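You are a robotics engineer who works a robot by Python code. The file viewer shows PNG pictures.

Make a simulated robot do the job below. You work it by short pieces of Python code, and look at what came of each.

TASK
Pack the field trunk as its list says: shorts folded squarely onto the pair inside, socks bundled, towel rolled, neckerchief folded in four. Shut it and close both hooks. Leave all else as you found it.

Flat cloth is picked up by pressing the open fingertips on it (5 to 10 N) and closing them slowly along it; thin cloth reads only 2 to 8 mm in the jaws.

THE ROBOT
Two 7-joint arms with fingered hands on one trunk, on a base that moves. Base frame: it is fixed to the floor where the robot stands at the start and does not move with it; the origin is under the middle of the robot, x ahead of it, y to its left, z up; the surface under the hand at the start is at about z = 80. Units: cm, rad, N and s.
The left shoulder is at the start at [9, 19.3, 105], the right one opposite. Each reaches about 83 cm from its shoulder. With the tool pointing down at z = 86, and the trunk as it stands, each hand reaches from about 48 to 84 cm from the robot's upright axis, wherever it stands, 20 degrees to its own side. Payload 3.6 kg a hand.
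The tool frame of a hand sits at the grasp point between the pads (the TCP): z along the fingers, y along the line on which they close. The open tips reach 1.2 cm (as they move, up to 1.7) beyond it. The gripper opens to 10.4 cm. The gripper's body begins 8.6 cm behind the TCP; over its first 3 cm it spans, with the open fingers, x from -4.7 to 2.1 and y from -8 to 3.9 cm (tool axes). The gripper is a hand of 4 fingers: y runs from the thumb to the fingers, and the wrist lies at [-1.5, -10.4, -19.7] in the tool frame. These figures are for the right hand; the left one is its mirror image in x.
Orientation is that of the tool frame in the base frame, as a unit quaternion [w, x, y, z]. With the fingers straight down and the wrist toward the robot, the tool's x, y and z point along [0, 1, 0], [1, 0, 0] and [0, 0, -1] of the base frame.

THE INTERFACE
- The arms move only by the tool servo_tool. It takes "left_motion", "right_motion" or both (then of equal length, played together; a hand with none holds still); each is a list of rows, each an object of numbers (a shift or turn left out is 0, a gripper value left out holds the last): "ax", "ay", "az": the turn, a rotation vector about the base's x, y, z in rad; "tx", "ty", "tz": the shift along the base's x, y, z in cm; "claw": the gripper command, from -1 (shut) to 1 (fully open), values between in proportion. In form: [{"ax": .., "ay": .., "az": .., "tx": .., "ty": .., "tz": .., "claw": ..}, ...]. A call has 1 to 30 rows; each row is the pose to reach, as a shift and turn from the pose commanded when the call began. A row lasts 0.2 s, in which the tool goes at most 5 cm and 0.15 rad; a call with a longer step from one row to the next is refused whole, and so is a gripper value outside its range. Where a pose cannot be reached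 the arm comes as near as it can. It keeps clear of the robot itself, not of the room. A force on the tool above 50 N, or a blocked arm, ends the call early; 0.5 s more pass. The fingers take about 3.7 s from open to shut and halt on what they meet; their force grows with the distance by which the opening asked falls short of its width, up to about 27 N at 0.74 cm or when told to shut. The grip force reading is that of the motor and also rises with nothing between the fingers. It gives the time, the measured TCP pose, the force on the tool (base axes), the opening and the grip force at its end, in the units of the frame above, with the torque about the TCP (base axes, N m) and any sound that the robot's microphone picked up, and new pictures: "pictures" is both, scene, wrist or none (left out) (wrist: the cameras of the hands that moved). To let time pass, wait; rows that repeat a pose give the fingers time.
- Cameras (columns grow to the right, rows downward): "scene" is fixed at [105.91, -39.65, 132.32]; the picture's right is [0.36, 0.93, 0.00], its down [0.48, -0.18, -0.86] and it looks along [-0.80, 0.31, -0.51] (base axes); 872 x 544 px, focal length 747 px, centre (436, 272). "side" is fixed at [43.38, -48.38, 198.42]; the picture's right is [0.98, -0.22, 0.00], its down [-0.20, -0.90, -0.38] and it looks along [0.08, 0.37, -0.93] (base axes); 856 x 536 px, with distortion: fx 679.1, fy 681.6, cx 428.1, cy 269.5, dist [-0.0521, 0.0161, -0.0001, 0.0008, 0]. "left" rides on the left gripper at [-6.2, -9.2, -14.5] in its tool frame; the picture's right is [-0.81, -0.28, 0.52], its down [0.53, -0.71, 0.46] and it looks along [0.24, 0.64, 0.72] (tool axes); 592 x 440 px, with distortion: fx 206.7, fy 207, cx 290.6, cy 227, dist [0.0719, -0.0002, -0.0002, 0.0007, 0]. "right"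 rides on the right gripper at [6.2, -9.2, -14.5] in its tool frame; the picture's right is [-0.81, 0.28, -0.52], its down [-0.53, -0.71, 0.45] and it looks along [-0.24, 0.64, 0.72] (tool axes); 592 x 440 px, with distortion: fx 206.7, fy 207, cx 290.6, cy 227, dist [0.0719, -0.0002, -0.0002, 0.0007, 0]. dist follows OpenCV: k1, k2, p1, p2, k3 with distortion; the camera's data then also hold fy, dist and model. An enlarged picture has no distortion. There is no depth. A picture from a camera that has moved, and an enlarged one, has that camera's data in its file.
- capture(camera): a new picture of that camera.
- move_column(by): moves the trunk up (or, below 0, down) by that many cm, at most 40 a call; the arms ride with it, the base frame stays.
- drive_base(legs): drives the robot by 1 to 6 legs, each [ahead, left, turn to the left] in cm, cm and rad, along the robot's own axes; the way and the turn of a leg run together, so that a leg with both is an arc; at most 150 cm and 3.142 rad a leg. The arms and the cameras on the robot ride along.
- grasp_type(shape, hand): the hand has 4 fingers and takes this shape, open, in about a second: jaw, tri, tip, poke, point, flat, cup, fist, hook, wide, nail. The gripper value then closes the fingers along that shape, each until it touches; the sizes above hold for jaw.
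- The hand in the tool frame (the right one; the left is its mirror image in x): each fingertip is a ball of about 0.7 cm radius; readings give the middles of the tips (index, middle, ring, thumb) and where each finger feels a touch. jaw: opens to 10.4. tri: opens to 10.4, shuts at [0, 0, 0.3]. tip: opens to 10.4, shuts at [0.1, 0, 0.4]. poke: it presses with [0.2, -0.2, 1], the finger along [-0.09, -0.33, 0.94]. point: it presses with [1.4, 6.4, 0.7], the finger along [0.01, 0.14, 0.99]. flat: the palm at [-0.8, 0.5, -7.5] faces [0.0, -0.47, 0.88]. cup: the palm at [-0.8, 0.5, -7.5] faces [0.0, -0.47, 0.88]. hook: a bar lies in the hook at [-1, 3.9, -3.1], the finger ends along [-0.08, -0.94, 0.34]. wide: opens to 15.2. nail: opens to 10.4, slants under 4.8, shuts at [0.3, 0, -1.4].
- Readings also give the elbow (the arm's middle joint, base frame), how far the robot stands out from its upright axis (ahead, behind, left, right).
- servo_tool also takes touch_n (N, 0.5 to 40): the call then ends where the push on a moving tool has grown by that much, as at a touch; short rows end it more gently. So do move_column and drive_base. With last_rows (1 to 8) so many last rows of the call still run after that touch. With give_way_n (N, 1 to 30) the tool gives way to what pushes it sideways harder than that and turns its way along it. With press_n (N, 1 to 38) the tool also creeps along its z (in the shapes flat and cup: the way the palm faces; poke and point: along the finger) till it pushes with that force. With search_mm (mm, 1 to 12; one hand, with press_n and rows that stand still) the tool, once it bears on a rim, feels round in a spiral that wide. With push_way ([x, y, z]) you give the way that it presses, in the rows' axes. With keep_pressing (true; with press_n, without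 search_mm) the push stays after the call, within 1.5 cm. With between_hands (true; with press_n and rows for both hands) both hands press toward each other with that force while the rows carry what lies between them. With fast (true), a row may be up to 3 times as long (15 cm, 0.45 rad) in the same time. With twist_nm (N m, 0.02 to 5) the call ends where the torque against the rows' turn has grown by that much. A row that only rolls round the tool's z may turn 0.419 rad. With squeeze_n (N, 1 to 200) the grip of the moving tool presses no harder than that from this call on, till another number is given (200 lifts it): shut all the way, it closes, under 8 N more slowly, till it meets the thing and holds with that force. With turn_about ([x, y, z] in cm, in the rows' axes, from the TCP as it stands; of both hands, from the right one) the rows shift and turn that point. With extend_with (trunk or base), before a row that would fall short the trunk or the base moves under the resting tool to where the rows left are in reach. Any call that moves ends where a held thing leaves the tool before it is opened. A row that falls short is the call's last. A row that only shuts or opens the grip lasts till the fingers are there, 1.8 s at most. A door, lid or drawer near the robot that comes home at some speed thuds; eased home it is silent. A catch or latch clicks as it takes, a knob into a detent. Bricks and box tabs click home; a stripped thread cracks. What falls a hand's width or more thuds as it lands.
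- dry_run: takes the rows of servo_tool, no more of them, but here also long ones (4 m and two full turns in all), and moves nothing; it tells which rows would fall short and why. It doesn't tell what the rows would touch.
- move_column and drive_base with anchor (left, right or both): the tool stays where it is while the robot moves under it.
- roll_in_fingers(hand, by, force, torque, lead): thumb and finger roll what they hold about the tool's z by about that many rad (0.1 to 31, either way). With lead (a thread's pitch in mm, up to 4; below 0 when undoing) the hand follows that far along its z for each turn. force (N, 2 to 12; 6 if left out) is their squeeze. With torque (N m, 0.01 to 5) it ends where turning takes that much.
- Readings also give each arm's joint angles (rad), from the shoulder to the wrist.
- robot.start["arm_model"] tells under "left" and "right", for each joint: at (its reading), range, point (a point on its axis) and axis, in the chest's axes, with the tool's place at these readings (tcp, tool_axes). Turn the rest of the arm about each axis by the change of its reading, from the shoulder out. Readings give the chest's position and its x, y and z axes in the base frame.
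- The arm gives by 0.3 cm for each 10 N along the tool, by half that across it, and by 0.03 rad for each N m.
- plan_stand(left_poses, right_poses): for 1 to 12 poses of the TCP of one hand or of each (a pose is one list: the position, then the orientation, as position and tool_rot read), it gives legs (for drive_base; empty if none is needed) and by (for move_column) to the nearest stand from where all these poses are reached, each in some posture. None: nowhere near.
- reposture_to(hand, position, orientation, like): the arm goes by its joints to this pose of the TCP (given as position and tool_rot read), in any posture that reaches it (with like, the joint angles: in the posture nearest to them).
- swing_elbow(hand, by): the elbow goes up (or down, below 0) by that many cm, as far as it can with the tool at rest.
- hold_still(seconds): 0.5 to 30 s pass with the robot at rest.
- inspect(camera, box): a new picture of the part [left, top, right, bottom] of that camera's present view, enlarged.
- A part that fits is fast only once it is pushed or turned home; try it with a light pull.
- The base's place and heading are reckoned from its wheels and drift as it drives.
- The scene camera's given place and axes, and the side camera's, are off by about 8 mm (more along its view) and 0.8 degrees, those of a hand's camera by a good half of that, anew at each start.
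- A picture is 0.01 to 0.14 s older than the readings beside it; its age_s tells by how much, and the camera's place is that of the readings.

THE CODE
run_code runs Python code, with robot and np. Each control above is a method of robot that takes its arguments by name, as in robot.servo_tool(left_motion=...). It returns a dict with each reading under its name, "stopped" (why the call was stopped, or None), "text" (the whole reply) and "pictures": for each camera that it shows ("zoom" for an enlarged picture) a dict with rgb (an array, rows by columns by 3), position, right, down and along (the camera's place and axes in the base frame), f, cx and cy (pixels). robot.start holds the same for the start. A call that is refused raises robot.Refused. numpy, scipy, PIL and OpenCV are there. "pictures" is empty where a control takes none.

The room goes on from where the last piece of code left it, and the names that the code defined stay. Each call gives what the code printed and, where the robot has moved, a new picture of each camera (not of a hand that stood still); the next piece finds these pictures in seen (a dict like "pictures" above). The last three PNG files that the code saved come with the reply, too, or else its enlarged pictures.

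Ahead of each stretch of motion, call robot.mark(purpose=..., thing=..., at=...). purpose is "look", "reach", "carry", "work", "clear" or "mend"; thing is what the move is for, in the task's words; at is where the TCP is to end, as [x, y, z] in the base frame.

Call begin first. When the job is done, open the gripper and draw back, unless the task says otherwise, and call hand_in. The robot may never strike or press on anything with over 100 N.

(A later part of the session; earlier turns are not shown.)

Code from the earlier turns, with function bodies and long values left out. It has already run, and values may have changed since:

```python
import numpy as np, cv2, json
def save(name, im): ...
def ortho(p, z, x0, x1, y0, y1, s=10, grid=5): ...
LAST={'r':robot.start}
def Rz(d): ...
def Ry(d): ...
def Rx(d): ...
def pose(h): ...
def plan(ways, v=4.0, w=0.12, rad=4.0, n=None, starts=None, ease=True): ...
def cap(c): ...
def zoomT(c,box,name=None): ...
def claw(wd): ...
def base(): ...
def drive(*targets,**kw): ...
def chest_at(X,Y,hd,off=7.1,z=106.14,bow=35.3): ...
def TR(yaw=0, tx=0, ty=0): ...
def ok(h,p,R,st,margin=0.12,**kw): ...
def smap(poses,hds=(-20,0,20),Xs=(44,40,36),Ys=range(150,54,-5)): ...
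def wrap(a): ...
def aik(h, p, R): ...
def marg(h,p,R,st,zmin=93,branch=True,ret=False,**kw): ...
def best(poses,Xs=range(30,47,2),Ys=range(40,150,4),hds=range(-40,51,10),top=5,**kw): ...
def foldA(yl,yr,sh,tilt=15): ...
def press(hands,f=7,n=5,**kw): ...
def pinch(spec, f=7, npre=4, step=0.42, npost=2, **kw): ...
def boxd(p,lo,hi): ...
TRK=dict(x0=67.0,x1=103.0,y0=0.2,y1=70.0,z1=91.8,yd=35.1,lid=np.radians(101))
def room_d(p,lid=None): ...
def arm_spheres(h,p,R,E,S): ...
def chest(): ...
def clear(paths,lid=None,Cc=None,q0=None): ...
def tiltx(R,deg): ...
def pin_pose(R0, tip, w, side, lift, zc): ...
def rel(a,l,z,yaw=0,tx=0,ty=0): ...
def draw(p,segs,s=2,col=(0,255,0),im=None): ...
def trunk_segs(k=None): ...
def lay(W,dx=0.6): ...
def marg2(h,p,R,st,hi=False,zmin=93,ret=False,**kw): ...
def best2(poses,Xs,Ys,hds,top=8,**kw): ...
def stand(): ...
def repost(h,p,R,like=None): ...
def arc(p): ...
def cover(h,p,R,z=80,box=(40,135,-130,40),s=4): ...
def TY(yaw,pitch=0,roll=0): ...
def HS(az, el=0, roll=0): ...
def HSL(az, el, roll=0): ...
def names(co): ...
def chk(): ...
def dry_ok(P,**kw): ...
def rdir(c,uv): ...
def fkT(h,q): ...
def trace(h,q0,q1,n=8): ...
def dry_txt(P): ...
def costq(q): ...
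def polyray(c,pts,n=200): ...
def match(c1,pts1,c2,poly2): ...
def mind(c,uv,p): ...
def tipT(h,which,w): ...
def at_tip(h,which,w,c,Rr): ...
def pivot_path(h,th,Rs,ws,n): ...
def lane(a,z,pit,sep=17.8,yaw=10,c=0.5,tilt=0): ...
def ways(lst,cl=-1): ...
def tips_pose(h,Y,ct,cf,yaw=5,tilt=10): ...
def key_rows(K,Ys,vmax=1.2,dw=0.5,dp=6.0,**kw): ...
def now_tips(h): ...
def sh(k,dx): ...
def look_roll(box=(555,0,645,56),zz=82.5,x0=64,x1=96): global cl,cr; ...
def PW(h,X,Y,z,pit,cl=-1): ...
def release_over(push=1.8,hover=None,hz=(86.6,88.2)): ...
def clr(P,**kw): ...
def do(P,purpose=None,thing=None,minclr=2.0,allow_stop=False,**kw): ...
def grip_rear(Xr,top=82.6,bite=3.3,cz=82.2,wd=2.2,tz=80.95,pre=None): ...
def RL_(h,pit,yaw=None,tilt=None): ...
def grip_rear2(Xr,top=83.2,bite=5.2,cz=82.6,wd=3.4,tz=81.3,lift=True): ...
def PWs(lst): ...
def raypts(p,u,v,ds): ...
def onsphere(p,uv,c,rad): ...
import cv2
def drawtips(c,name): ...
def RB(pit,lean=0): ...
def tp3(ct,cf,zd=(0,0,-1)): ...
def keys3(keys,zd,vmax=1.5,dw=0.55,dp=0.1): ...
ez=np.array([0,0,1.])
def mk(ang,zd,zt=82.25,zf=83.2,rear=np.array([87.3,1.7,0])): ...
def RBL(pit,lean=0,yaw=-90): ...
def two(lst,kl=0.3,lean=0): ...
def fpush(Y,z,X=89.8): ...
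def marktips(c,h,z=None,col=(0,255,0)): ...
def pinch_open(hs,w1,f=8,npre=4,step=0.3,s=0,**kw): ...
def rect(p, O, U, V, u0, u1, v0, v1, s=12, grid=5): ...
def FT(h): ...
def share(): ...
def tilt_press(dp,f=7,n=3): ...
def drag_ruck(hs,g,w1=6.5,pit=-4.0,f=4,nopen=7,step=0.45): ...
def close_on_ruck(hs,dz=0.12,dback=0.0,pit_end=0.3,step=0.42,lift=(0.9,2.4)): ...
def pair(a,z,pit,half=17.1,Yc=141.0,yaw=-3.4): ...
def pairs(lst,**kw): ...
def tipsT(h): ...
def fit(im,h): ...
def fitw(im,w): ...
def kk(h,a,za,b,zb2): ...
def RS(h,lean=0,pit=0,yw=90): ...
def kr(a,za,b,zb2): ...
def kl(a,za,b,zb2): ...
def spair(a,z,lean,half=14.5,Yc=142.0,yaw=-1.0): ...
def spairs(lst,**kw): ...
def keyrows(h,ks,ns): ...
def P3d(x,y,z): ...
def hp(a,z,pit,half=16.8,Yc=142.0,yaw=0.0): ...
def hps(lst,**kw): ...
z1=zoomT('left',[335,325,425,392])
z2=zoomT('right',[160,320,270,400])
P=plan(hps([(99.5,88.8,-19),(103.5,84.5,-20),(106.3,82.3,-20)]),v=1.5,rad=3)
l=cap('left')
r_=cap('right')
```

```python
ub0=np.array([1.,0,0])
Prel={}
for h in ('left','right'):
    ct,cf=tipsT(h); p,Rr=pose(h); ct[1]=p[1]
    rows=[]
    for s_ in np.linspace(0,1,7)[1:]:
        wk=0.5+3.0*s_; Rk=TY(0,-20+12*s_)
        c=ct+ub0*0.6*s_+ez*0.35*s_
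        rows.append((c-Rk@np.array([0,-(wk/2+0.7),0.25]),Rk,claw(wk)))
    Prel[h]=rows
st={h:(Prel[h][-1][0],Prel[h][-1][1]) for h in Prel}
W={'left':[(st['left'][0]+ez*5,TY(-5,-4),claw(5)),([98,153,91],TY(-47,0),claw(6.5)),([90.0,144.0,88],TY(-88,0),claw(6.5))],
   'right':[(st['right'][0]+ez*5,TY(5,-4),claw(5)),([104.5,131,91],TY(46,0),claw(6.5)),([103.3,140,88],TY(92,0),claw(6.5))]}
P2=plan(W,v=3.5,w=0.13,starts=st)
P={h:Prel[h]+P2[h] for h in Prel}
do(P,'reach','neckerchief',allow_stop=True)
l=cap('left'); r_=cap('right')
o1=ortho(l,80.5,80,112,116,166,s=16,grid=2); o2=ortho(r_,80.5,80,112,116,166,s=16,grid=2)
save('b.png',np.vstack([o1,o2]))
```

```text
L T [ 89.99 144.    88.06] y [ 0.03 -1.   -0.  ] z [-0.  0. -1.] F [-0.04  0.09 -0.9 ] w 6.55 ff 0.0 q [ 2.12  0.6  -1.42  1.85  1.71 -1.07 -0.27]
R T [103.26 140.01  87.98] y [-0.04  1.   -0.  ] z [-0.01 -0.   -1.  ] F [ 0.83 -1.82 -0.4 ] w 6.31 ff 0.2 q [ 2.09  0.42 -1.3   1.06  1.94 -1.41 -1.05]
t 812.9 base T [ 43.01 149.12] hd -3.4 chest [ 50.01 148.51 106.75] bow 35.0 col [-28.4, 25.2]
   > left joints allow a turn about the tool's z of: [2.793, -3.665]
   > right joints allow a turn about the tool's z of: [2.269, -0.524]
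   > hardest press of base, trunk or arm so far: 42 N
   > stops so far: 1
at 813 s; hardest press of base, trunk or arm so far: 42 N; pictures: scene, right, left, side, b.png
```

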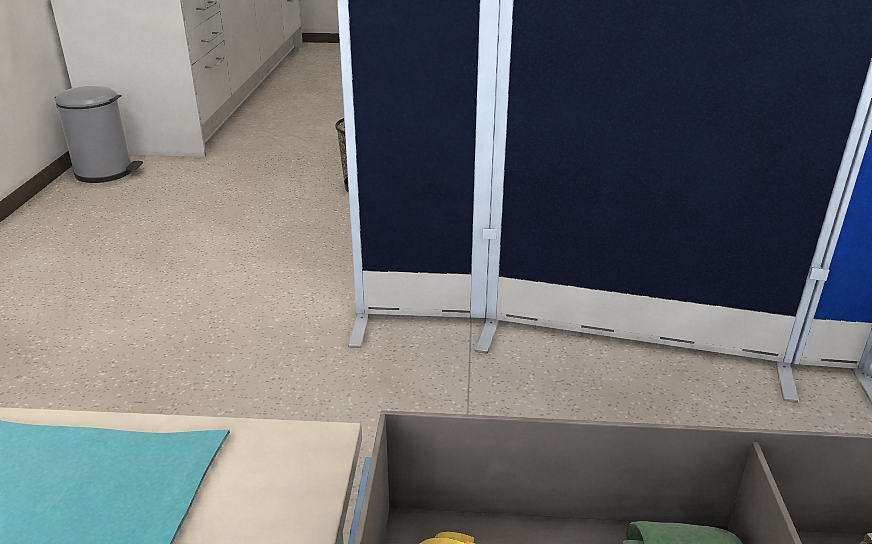

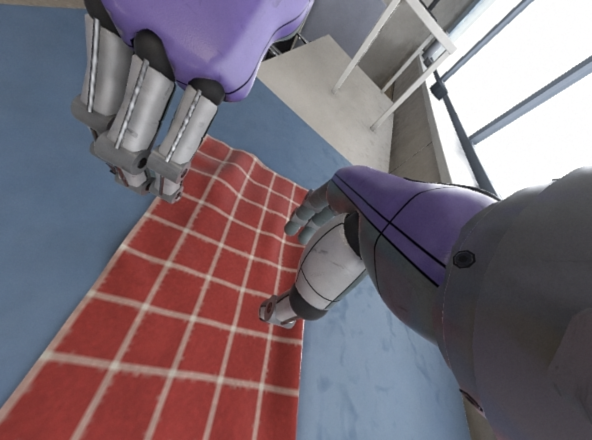

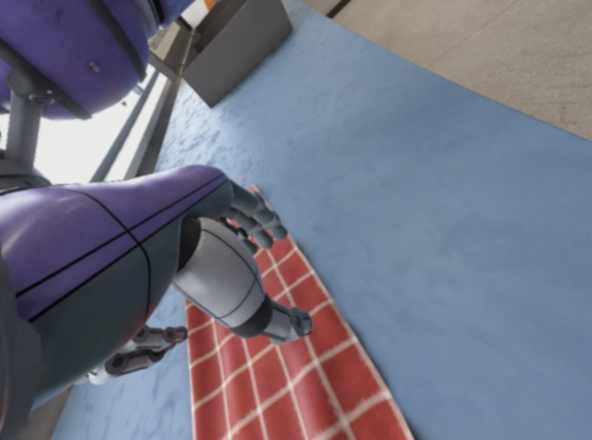

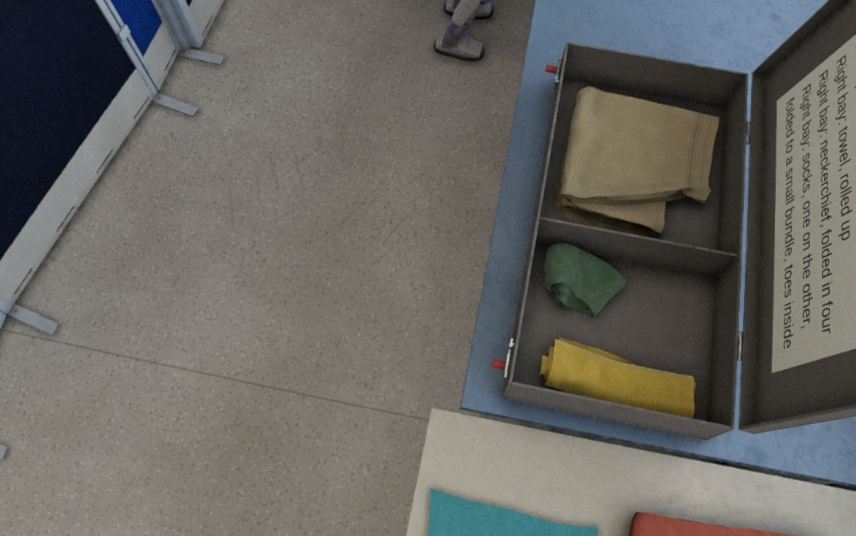

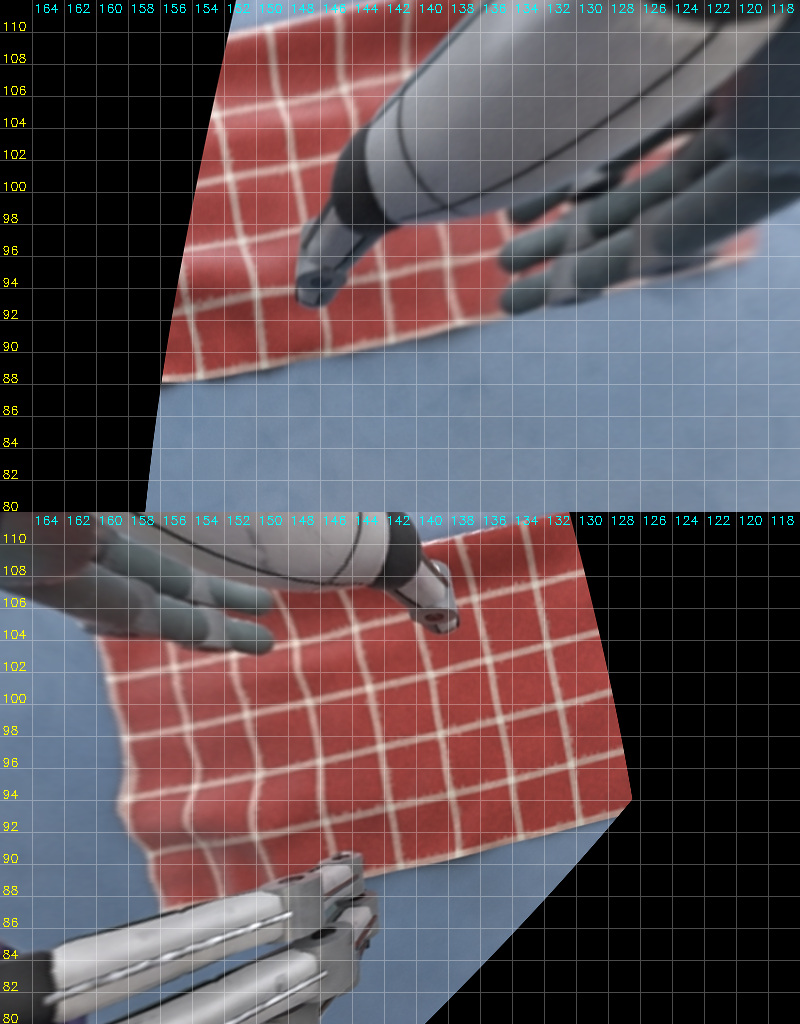

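```python
z2=zoomT('right',[185,120,315,230]); z1=zoomT('left',[225,170,305,250]); z3=zoomT('left',[300,330,430,440]); z4=zoomT('right',[0,210,160,400])
save('a.png',np.vstack([np.hstack([cv2.resize(z2['rgb'],(800,620)),cv2.resize(z1['rgb'],(800,620))]),np.hstack([cv2.resize(z3['rgb'],(800,620)),cv2.resize(z4['rgb'],(800,620))])]))
```

```text
at 813 s; hardest press of base, trunk or arm so far: 42 N; pictures: a.png
```

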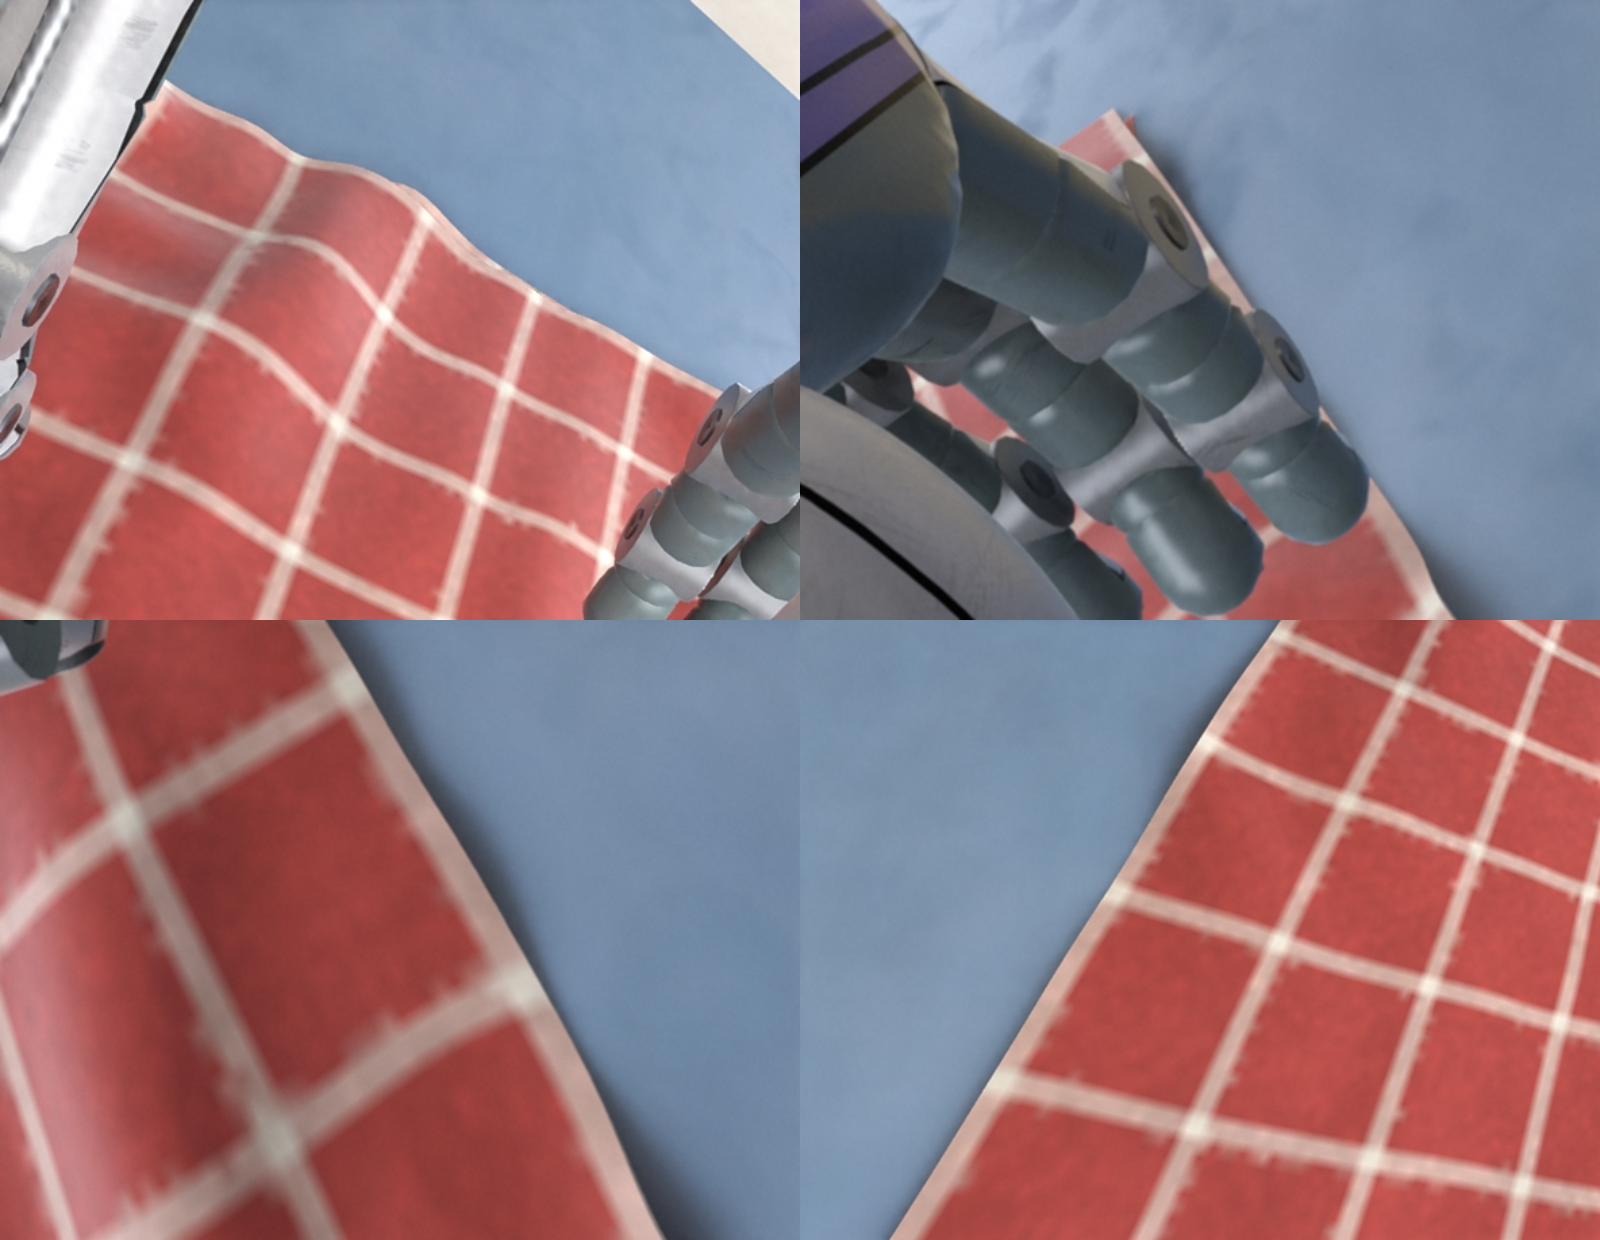

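```python
for stn in [stand(),(43,140,-3.4),(43,135,5),(43,130,10)]:
    print(stn,[ (X,[marg2('right',[X,Y,z],TY(102,pit),stn) for Y,z,pit in ((140.5,81.3,-4),(137,81.3,-4),(139.5,88,0))]) for X in (102,104.5,106.5)],[marg2('left',[93.5,Y,81.3],TY(-78,-4),stn) for Y in (138,142)])
print(TRK)
```

```text
(np.float64(43.0108766472478), np.float64(149.11652587837216), np.float64(-3.445748843358009)) [(102, [0.69, 0.68, 0.61]), (104.5, [0.46, 0.47, 0.44]), (106.5, [0.18, 0.19, 0.14])] [0.77, 0.79]
(43, 140, -3.4) [(102, [0.58, 0.65, 0.61]), (104.5, [0.33, 0.4, 0.35]), (106.5, [-1, 0.06, -1])] [0.72, 0.67]
(43, 135, 5) [(102, [0.72, 0.81, 0.73]), (104.5, [0.54, 0.62, 0.57]), (106.5, [0.32, 0.42, 0.36])] [0.81, 0.78]
(43, 130, 10) [(102, [0.74, 0.83, 0.76]), (104.5, [0.56, 0.66, 0.61]), (106.5, [0.36, 0.48, 0.42])] [0.86, 0.86]
{'x0': 66.6, 'x1': 103.0, 'y0': -3.9, 'y1': 66.0, 'z1': 91.8, 'yd': 26.4, 'lid': np.float64(1.7627825445142729)}
at 813 s; hardest press of base, trunk or arm so far: 42 N; pictures: none, as the robot has not moved
```

```python
CC={'left':np.array([94.0,138.2,0]),'right':np.array([106.3,140.6,0])}
UU={'left':np.array([np.cos(np.radians(-85)),np.sin(np.radians(-85)),0]),'right':np.array([np.cos(np.radians(95)),np.sin(np.radians(95)),0])}
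def k2(h,a,za,b,zb2): return (CC[h]+UU[h]*a+ez*za,CC[h]+UU[h]*b+ez*zb2)
W={}
for h in CC:
    p,Rr,c,w=tp3(*k2(h,-4.0,82.6,3.2,82.6)); W[h]=[(p+ez*1.5,Rr,c),(p,Rr,c)]
P=plan(W,v=1.8,rad=1.5); print(len(P['left']),dry_txt(P),clr(P))
Pd={h:[tp3(*k2(h,-4.0,80.8,3.2,80.8))[:3]] for h in CC}; print(dry_txt(Pd))
```

```text
8 dry: every row is in reach (7.0, "left least clearance (np.float64(7.0), 'knuck', 'table', 7) joint margin 0.67 end q [ 2.05  0.41 -1.49  1.61  1.62 -0.98 -0.28]\nright least clearance (np.float64(7.0), 'knuck', 'table', 7) joint margin 0.55 end q [ 2.04  0.26 -1.31  0.71  1.94 -1.44 -1.32]\n")
dry: every row is in reach
at 813 s; hardest press of base, trunk or arm so far: 42 N; pictures: scene, side
```

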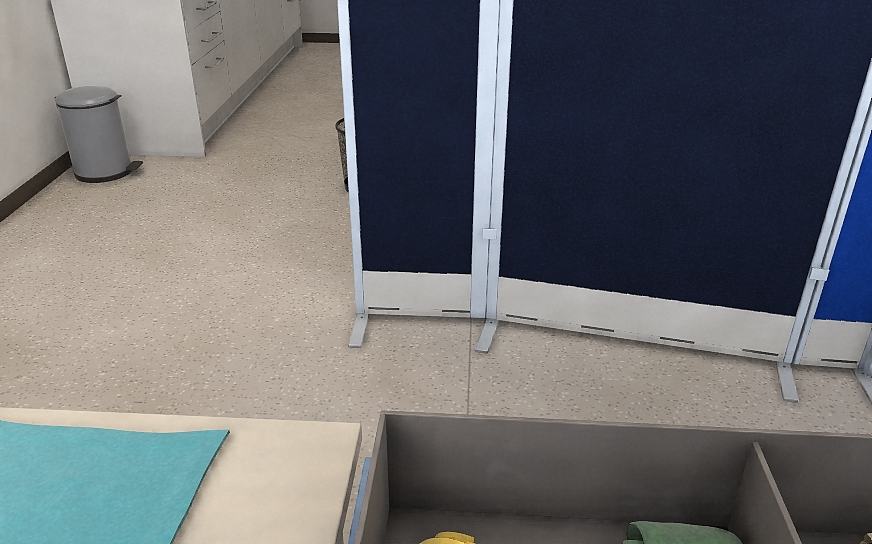

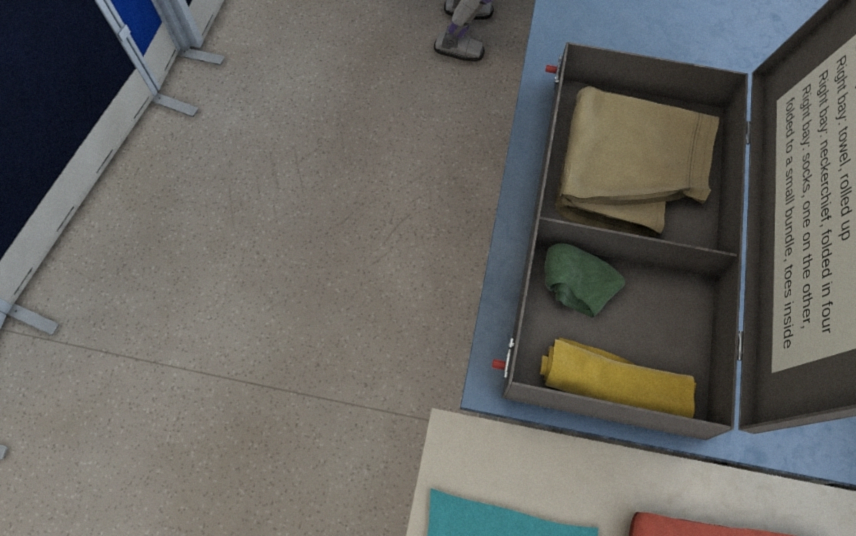

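```python
do(P,'reach','neckerchief'); F0={h:FT(h) for h in ('left','right')}
l=cap('left'); r_=cap('right')
for c,h in ((l,'left'),(r_,'right')): c['rgb']=marktips(c,h,80.5)
o1=ortho(l,80.5,84,116,114,164,s=16,grid=2); o2=ortho(r_,80.5,84,116,114,164,s=16,grid=2)
save('b.png',np.vstack([o1,o2]))
```

```text
L T [ 94.02 138.6   82.83] y [ 0.09 -1.   -0.  ] z [ 0.  0. -1.] F [-0.26  0.32 -0.8 ] w 5.71 ff 0.0 q [ 2.04  0.41 -1.47  1.61  1.6  -0.99 -0.28]
R T [106.4  140.19  82.9 ] y [-0.09  1.    0.  ] z [ 0.  0. -1.] F [ 0.96 -1.87 -0.5 ] w 5.69 ff 0.1 q [ 2.04  0.26 -1.29  0.7   1.92 -1.45 -1.32]
t 815.0 base T [ 43.01 149.12] hd -3.4 chest [ 50.   148.52 106.75] bow 35.0 col [-28.4, 25.2]
   > left joints allow a turn about the tool's z of: [1.571, -1.92]
   > right joints allow a turn about the tool's z of: [1.222, -0.175]
   > hardest press of base, trunk or arm so far: 42 N
   > stops so far: 1
at 815 s; hardest press of base, trunk or arm so far: 42 N; pictures: scene, right, left, side, b.png
```

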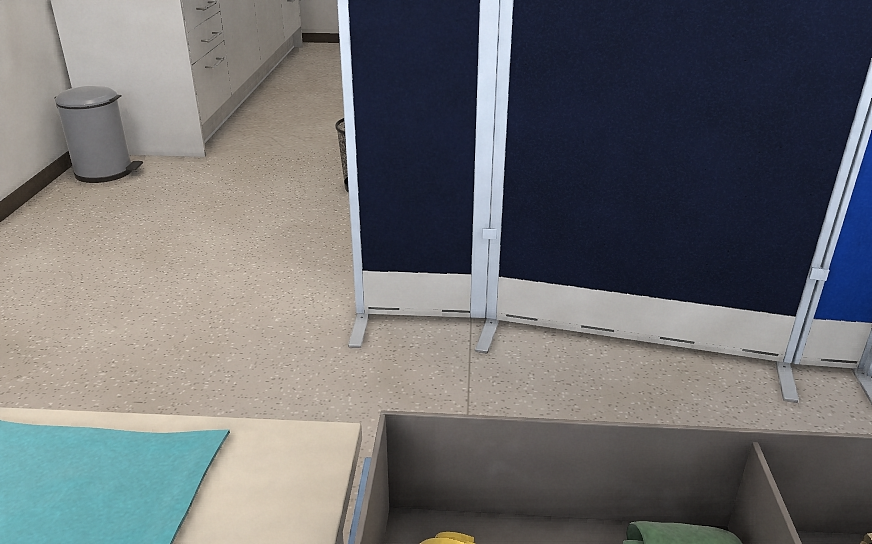

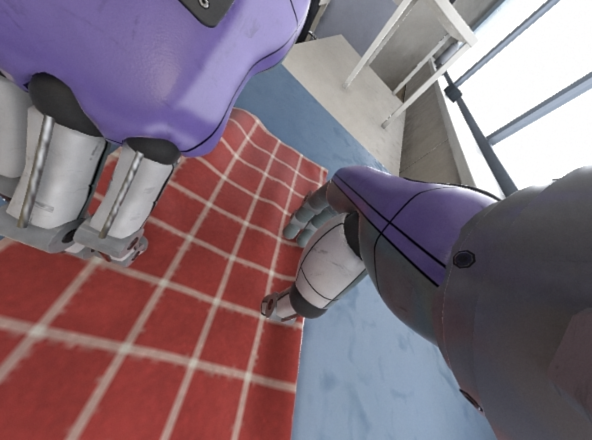

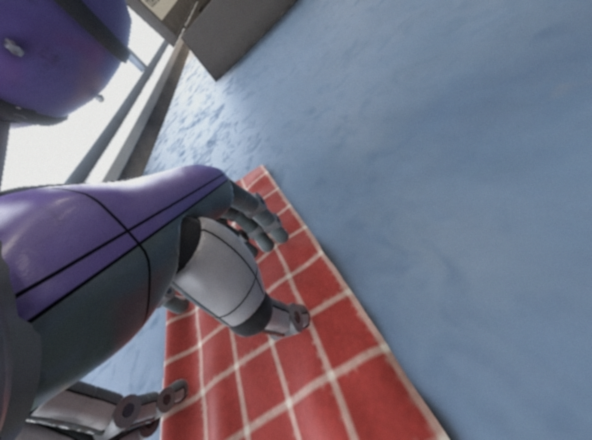

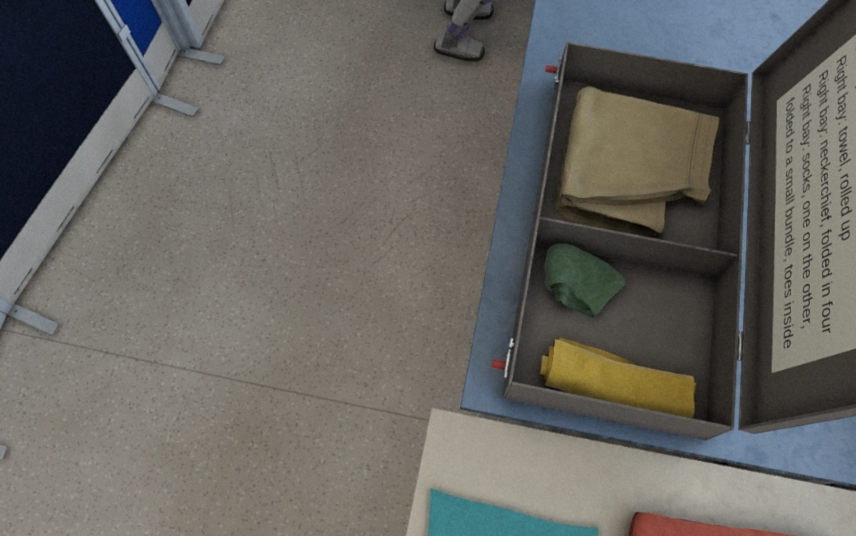

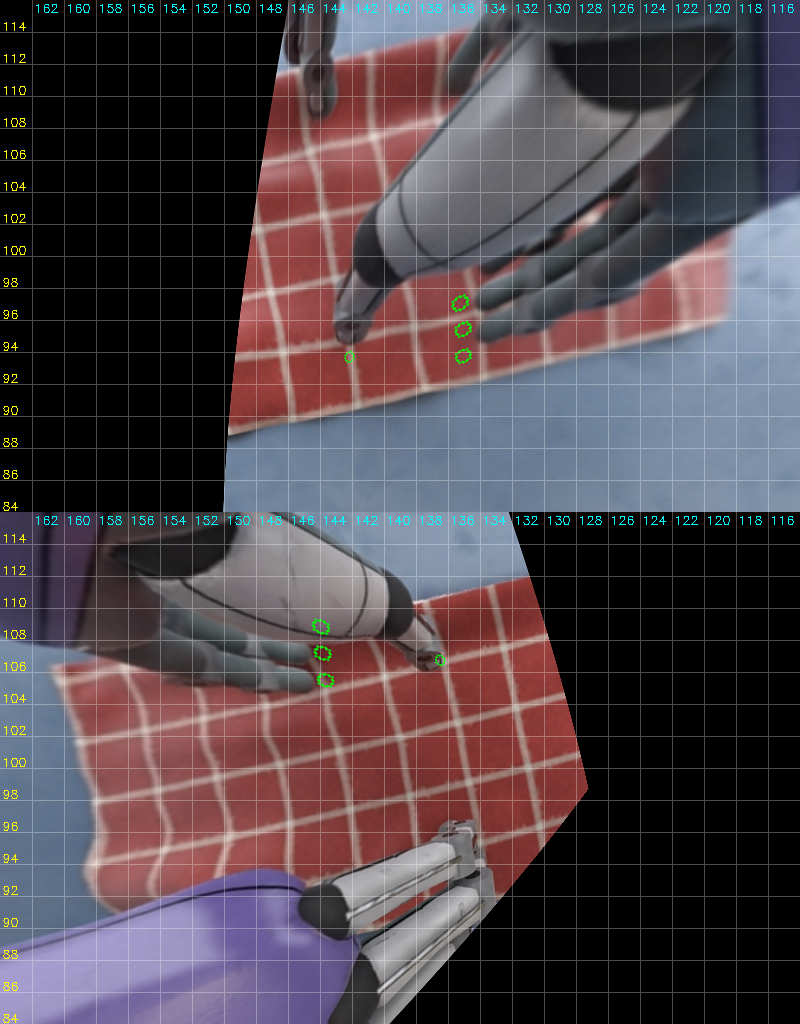

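```python
ZT={'left':(80.74,80.84),'right':(80.70,80.74)}
P={}
for h in CC:
    zt,zf=ZT[h]
    P[h]=[tp3(*k2(h,-4.0,z+zt,3.2,z+zf))[:3] for z in (1.1,0.5,0.15,0,0)]
do(P,'work','neckerchief',squeeze_n=10,allow_stop=True); share()
P={}
for h in CC:
    zt,zf=ZT[h]
    P[h]=[tp3(*k2(h,-4.0,zt,b,zf))[:3] for b in np.linspace(3.2,0.2,9)[1:]]
do(P,squeeze_n=10,allow_stop=True); share()
z1=zoomT('left',[200,190,380,360]); z2=zoomT('right',[110,170,340,380])
save('a.png',np.hstack([fit(z1['rgb'],680),fit(z2['rgb'],680)]))
```

```text
L T [ 93.91 138.57  81.3 ] y [ 0.09 -1.    0.02] z [ 0.   -0.02 -1.  ] F [-0.23 -0.21  2.3 ] w 5.74 ff 0.1 q [ 2.02  0.41 -1.5   1.61  1.6  -0.94 -0.29]
R T [106.3  140.27  81.23] y [-0.08  1.    0.  ] z [ 0.01  0.   -1.  ] F [ 0.29 -1.85  2.1 ] w 5.69 ff 0.0 q [ 2.02  0.26 -1.34  0.71  1.96 -1.4  -1.33]
t 816.0 base T [ 43.   149.12] hd -3.4 chest [ 49.97 148.53 106.73] bow 35.0 col [-28.4, 25.2]
   > left joints allow a turn about the tool's z of: [1.571, -2.094]
   > right joints allow a turn about the tool's z of: [1.222, -0.175]
   > hardest press of base, trunk or arm so far: 42 N
   > stops so far: 1
left F [ 0.  -0.5  3.1] centre of pressure in tool x,y (cm) [ 0.64 -5.03] [[-0.58, 3.48, 0.37], [1.09, 3.61, 0.46], [2.73, 3.58, 0.06], [-0.03, -3.61, 0.31]]
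right F [-0.7  0.   2.6] centre of pressure in tool x,y (cm) [-1.08  0.39] [[0.6, 3.5, 0.4], [-1.15, 3.61, 0.35], [-2.79, 3.57, 0.09], [0.06, -3.72, 0.33]]
L T [ 93.83 140.05  81.14] y [ 0.09 -1.    0.02] z [ 0.   -0.02 -1.  ] F [-0.15 -0.4   2.4 ] w 2.54 ff 2.9 q [ 2.    0.46 -1.49  1.65  1.6  -0.94 -0.31]
R T [106.51 138.77  81.07] y [-0.09  1.    0.01] z [-0.    0.01 -1.  ] F [ 0.45 -1.    2.7 ] w 2.38 ff 2.6 q [ 2.02  0.26 -1.33  0.65  1.96 -1.44 -1.39]
t 818.1 base T [ 43.01 149.13] hd -3.4 chest [ 49.97 148.53 106.72] bow 35.0 col [-28.4, 25.2]
   > left joints allow a turn about the tool's z of: [1.92, -2.269]
   > right joints allow a turn about the tool's z of: [1.571, 0.0]
   > hardest press of base, trunk or arm so far: 42 N
   > stops so far: 1
left F [ 0.1 -0.7  3.2] centre of pressure in tool x,y (cm) [ 0.02 -0.  ] [[-0.6, 1.64, 0.25], [1.07, 1.97, 0.28], [2.69, 1.68, 0.02], [-0.01, -1.05, 0.06]]
right F [-0.5  0.9  3.2] centre of pressure in tool x,y (cm) [-1.47  1.51] [[0.62, 1.5, 0.18], [-1.03, 1.76, 0.31], [-2.83, 1.53, 0.09], [0.1, -1.07, 0.01]]
at 819 s; hardest press of base, trunk or arm so far: 42 N; pictures: scene, right, left, side, a.png
```

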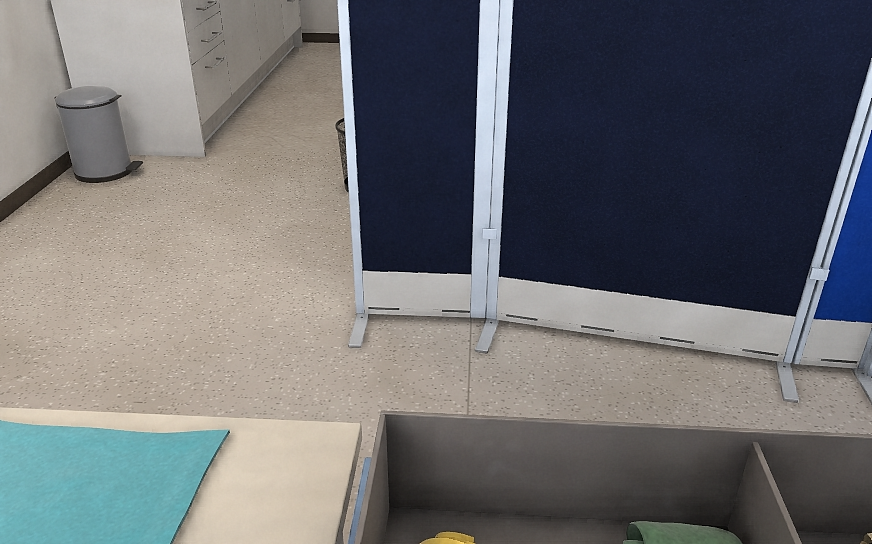

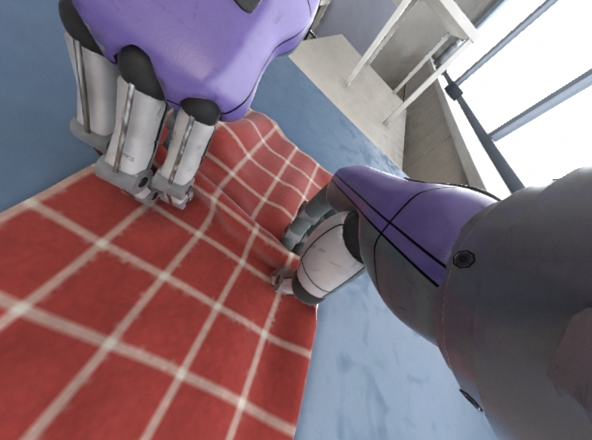

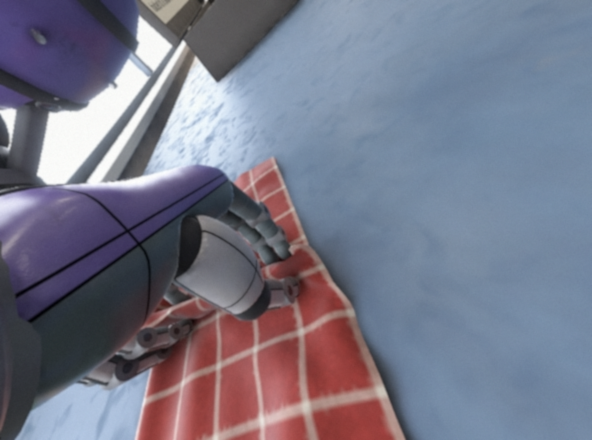

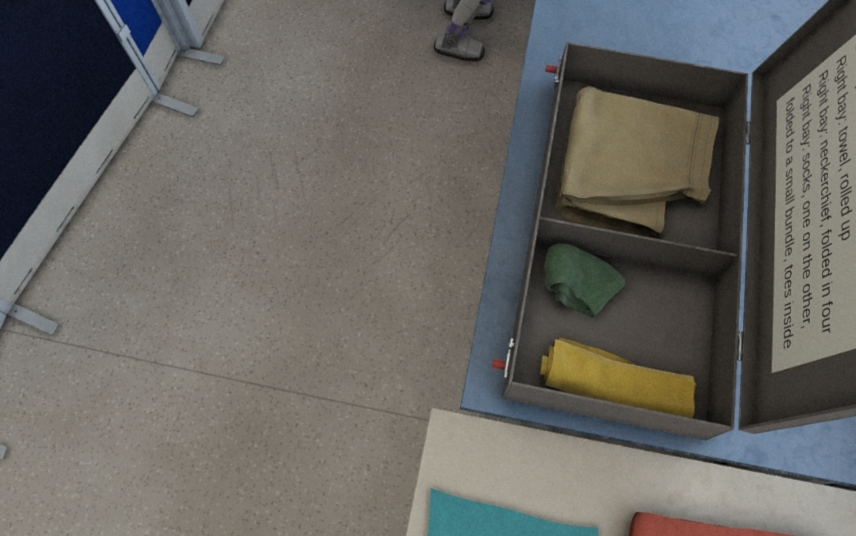

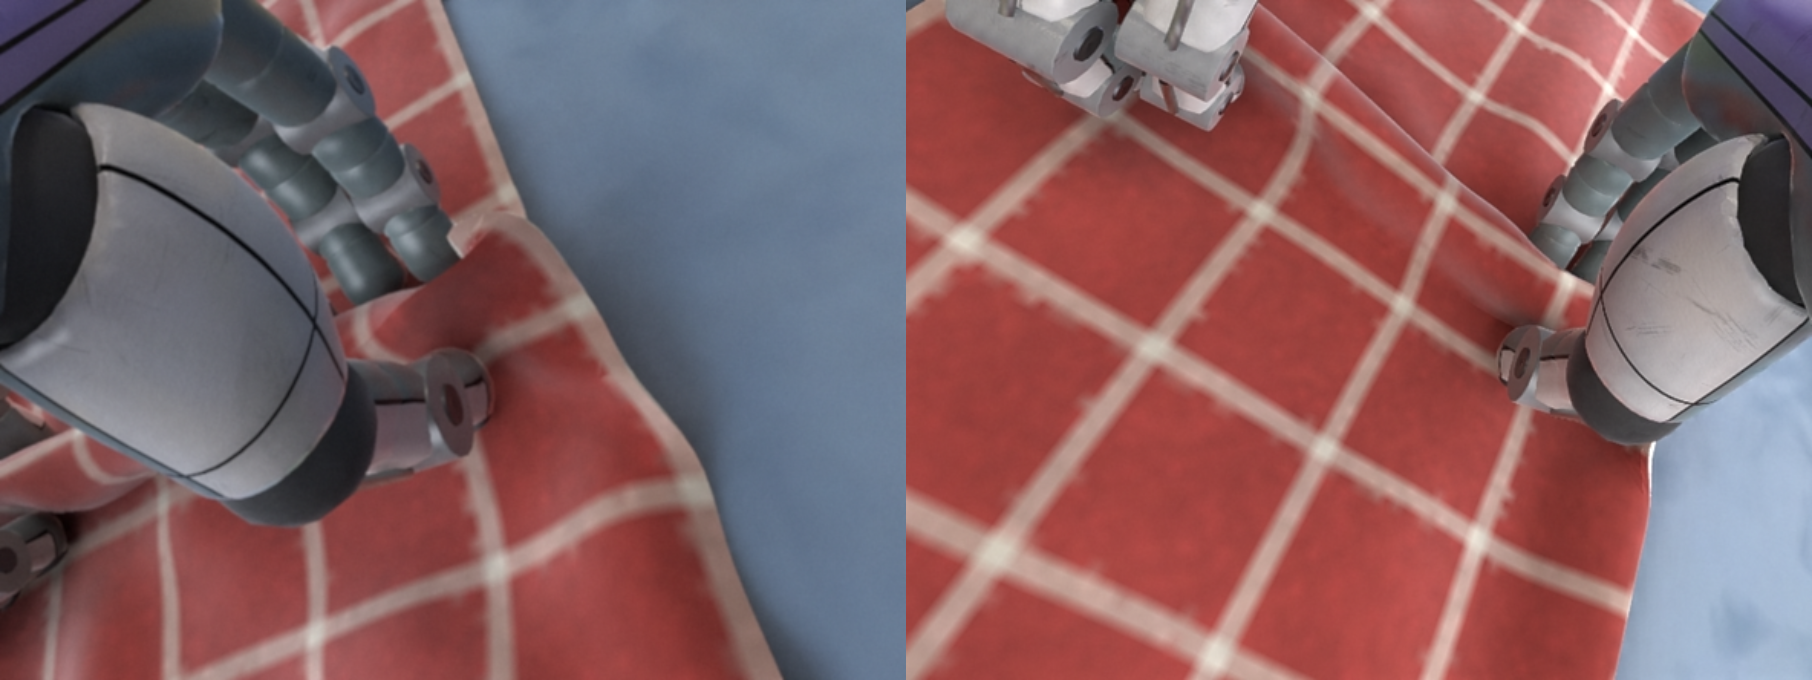

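```python
P={}
for h in CC:
    p,Rr=pose(h); p=p+ez*0.12; u=UU[h]
    P[h]=[(p-u*0.15,Rr,claw(2.0)),(p-u*0.3,Rr,claw(1.4)),(p-u*0.4,Rr,-1),(p-u*0.4+ez*0.03,Rr,-1),(p-u*0.4+ez*0.08,Rr,-1),(p-u*0.3+ez*0.9,Rr,-1),(p-u*0.2+ez*2.3,Rr,-1),(p+ez*3.8,Rr,-1),(p+u*0.1+ez*4.8,Rr,-1)]
do(P,'work','neckerchief',squeeze_n=11,allow_stop=True); print(LAST['r']['left_fingertips'],LAST['r']['right_fingertips'])
z1=zoomT('left',[200,170,420,400]); z2=zoomT('right',[90,150,340,400])
save('a.png',np.hstack([fit(z1['rgb'],680),fit(z2['rgb'],680)]))
```

```text
L T [ 93.84 139.98  85.88] y [ 0.09 -1.    0.02] z [ 0.   -0.02 -1.  ] F [ 0.45 -0.02 -1.1 ] w 1.08 ff 10.8 q [ 2.09  0.46 -1.45  1.66  1.66 -1.01 -0.28]
R T [106.51 138.79  85.74] y [-0.09  1.    0.01] z [-0.    0.01 -1.  ] F [ 0.02 -1.75 -0.7 ] w 1.15 ff 10.3 q [ 2.09  0.27 -1.29  0.68  1.95 -1.5  -1.32]
t 821.0 base T [ 43.01 149.12] hd -3.4 chest [ 50.01 148.52 106.72] bow 35.0 col [-28.4, 25.2]
   > left joints allow a turn about the tool's z of: [1.92, -2.094]
   > right joints allow a turn about the tool's z of: [1.396, 0.0]
   > hardest press of base, trunk or arm so far: 42 N
   > stops so far: 1
[[-0.58, 1.11, 0.3], [1.14, 1.24, 0.23], [2.8, 0.92, 0.12], [-0.03, -0.5, 0.06]] [[0.61, 1.02, 0.29], [-1.12, 1.12, 0.29], [-2.72, 0.78, 0.01], [0.12, -0.46, -0.04]]
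at 822 s; hardest press of base, trunk or arm so far: 42 N; pictures: scene, right, left, side, a.png
```

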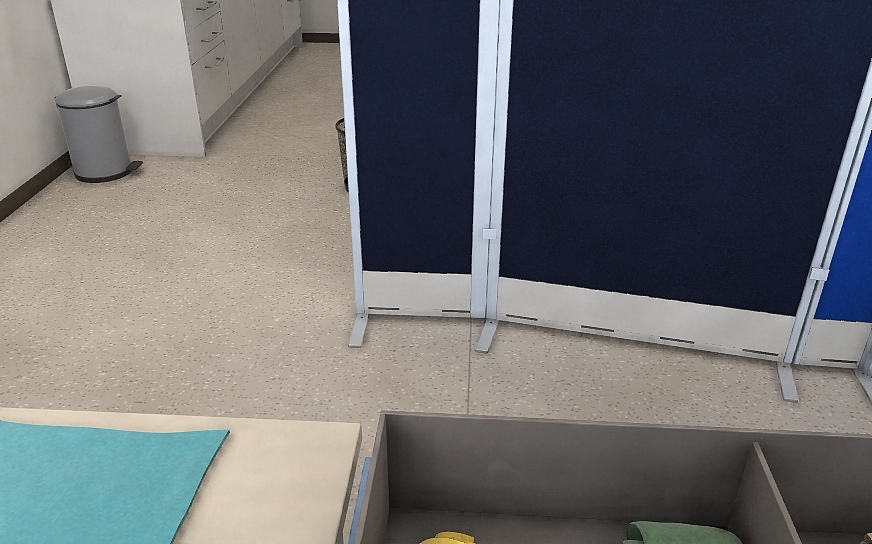

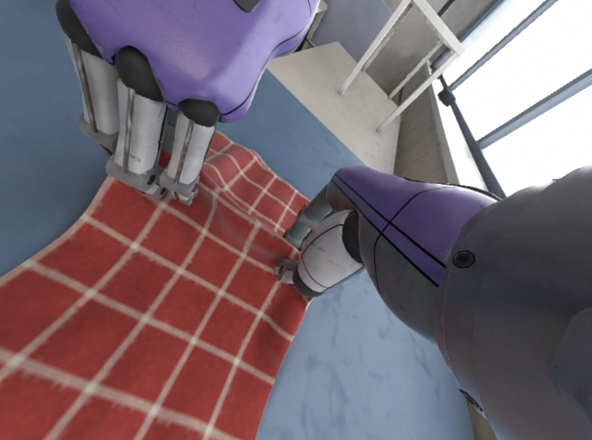

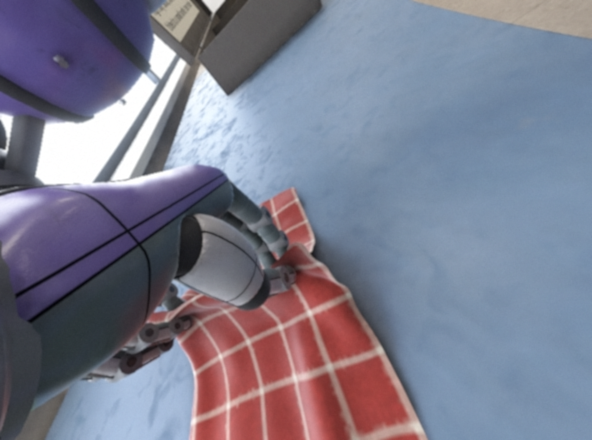

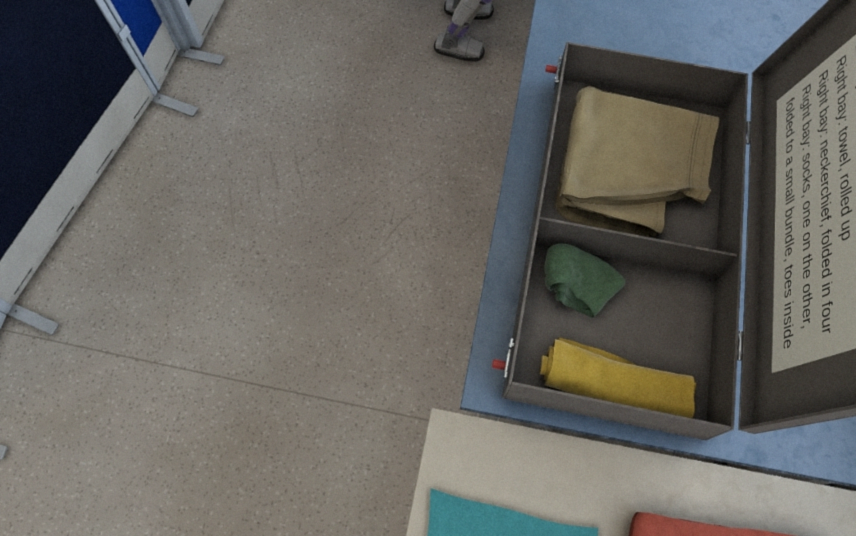

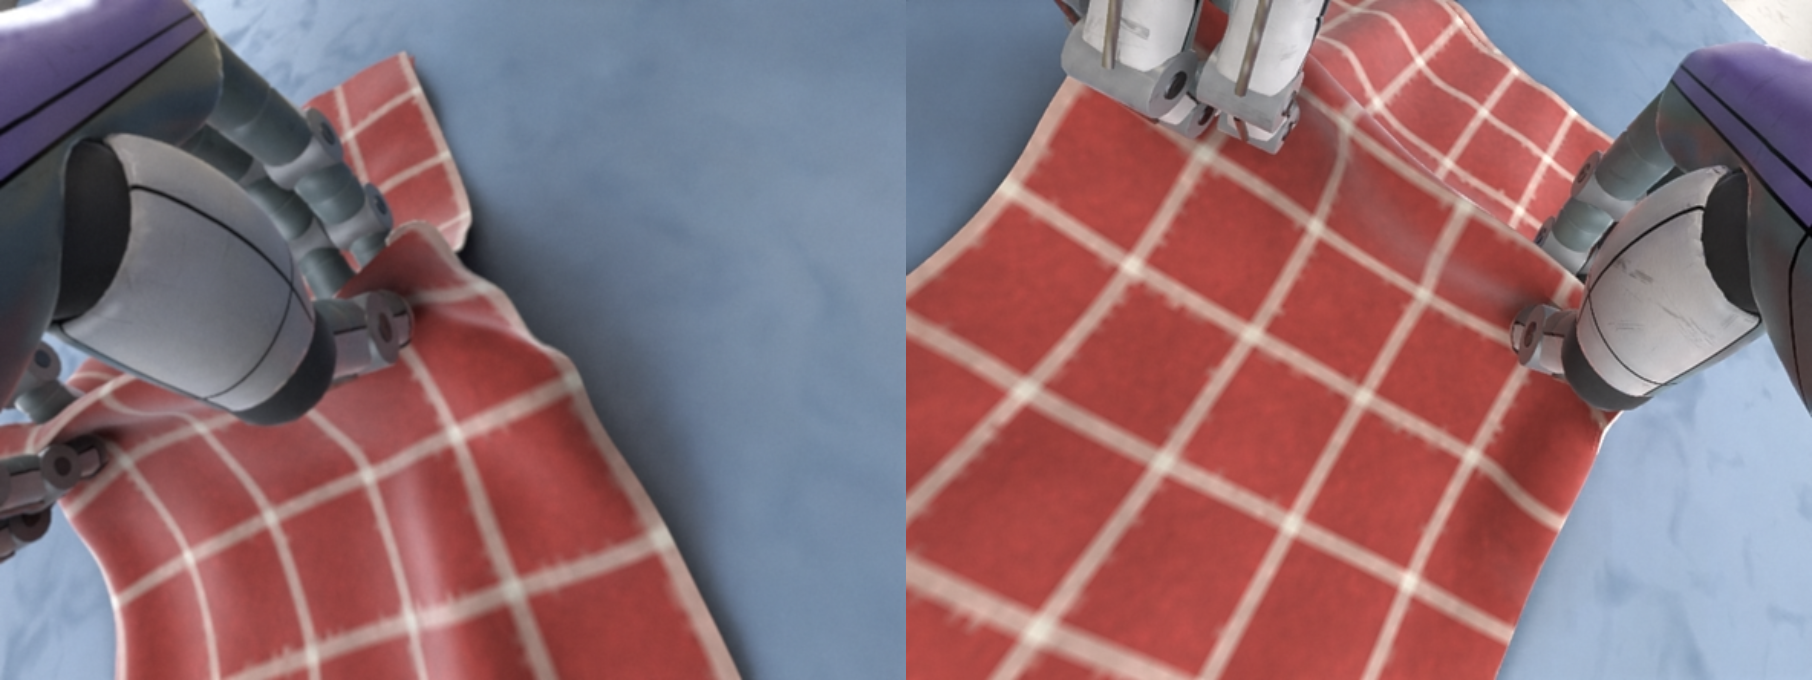

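```python
def RQ(h,lean=0,tilt=0,hd=-2.2):
    # closing axis along Y; lean: fingers forward; tilt>0: fingers point to +Y (palms lead toward -Y)
    return Rz(hd)@Ry(-lean)@Rx(tilt)@TY(-90 if h=='left' else 90,0)
print((RQ('right',0,20)[:,2]).round(2))
for Xb,Yb in [(38,24),(38,16),(35,20)]:
    print('stand',Xb,Yb)
    for Xf,Y,z,lean,tilt in [(88,20,112,0,0),(88,20,112,15,0),(92,22,112,15,0),(98.3,24,108,15,0),(98.3,24,108,0,0),(98.3,24,99,0,0),(98.3,24,99,15,0),(98.3,16,91,0,10),(98.3,16,91,10,10),(98.3,8,83,0,15),(98.3,8,83,10,15),(98.3,8,83,10,0)]:
        print((Xf,Y,z,lean,tilt),marg2('left',[Xf-12.7,Y+0.5,z],RQ('left',lean,tilt),(Xb,Yb,-2.2)),marg2('right',[Xf,Y,z],RQ('right',lean,tilt),(Xb,Yb,-2.2)),end=' | ')
    print()
```

```text
[ 0.01  0.34 -0.94]
stand 38 24
(88, 20, 112, 0, 0) 0.48 0.42 | (88, 20, 112, 15, 0) 0.5 0.49 | (92, 22, 112, 15, 0) 0.49 0.49 | (98.3, 24, 108, 15, 0) 0.57 0.55 | (98.3, 24, 108, 0, 0) 0.52 0.3 | (98.3, 24, 99, 0, 0) 0.66 0.59 | (98.3, 24, 99, 15, 0) 0.55 0.71 | (98.3, 16, 91, 0, 10) 0.71 0.71 | (98.3, 16, 91, 10, 10) 0.7 0.86 | (98.3, 8, 83, 0, 15) 0.47 0.68 | (98.3, 8, 83, 10, 15) 0.51 0.8 | (98.3, 8, 83, 10, 0) 0.68 0.9 | 
stand 38 16
(88, 20, 112, 0, 0) 0.45 0.46 | (88, 20, 112, 15, 0) 0.47 0.5 | (92, 22, 112, 15, 0) 0.48 0.5 | (98.3, 24, 108, 15, 0) 0.54 0.48 | (98.3, 24, 108, 0, 0) 0.45 -1 | (98.3, 24, 99, 0, 0) 0.61 0.43 | (98.3, 24, 99, 15, 0) 0.51 0.59 | (98.3, 16, 91, 0, 10) 0.71 0.79 | (98.3, 16, 91, 10, 10) 0.57 0.86 | (98.3, 8, 83, 0, 15) 0.73 0.77 | (98.3, 8, 83, 10, 15) 0.71 0.91 | (98.3, 8, 83, 10, 0) 0.62 0.91 | 
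stand 35 20
(88, 20, 112, 0, 0) 0.47 0.42 | (88, 20, 112, 15, 0) 0.48 0.5 | (92, 22, 112, 15, 0) 0.49 0.5 | (98.3, 24, 108, 15, 0) 0.55 0.45 | (98.3, 24, 108, 0, 0) 0.48 -1 | (98.3, 24, 99, 0, 0) 0.63 0.17 | (98.3, 24, 99, 15, 0) 0.64 0.62 | (98.3, 16, 91, 0, 10) 0.7 0.56 | (98.3, 16, 91, 10, 10) 0.72 0.81 | (98.3, 8, 83, 0, 15) 0.57 0.51 | (98.3, 8, 83, 10, 15) 0.61 0.75 | (98.3, 8, 83, 10, 0) 0.78 0.83 | 
at 822 s; hardest press of base, trunk or arm so far: 42 N; pictures: none, as the robot has not moved
```

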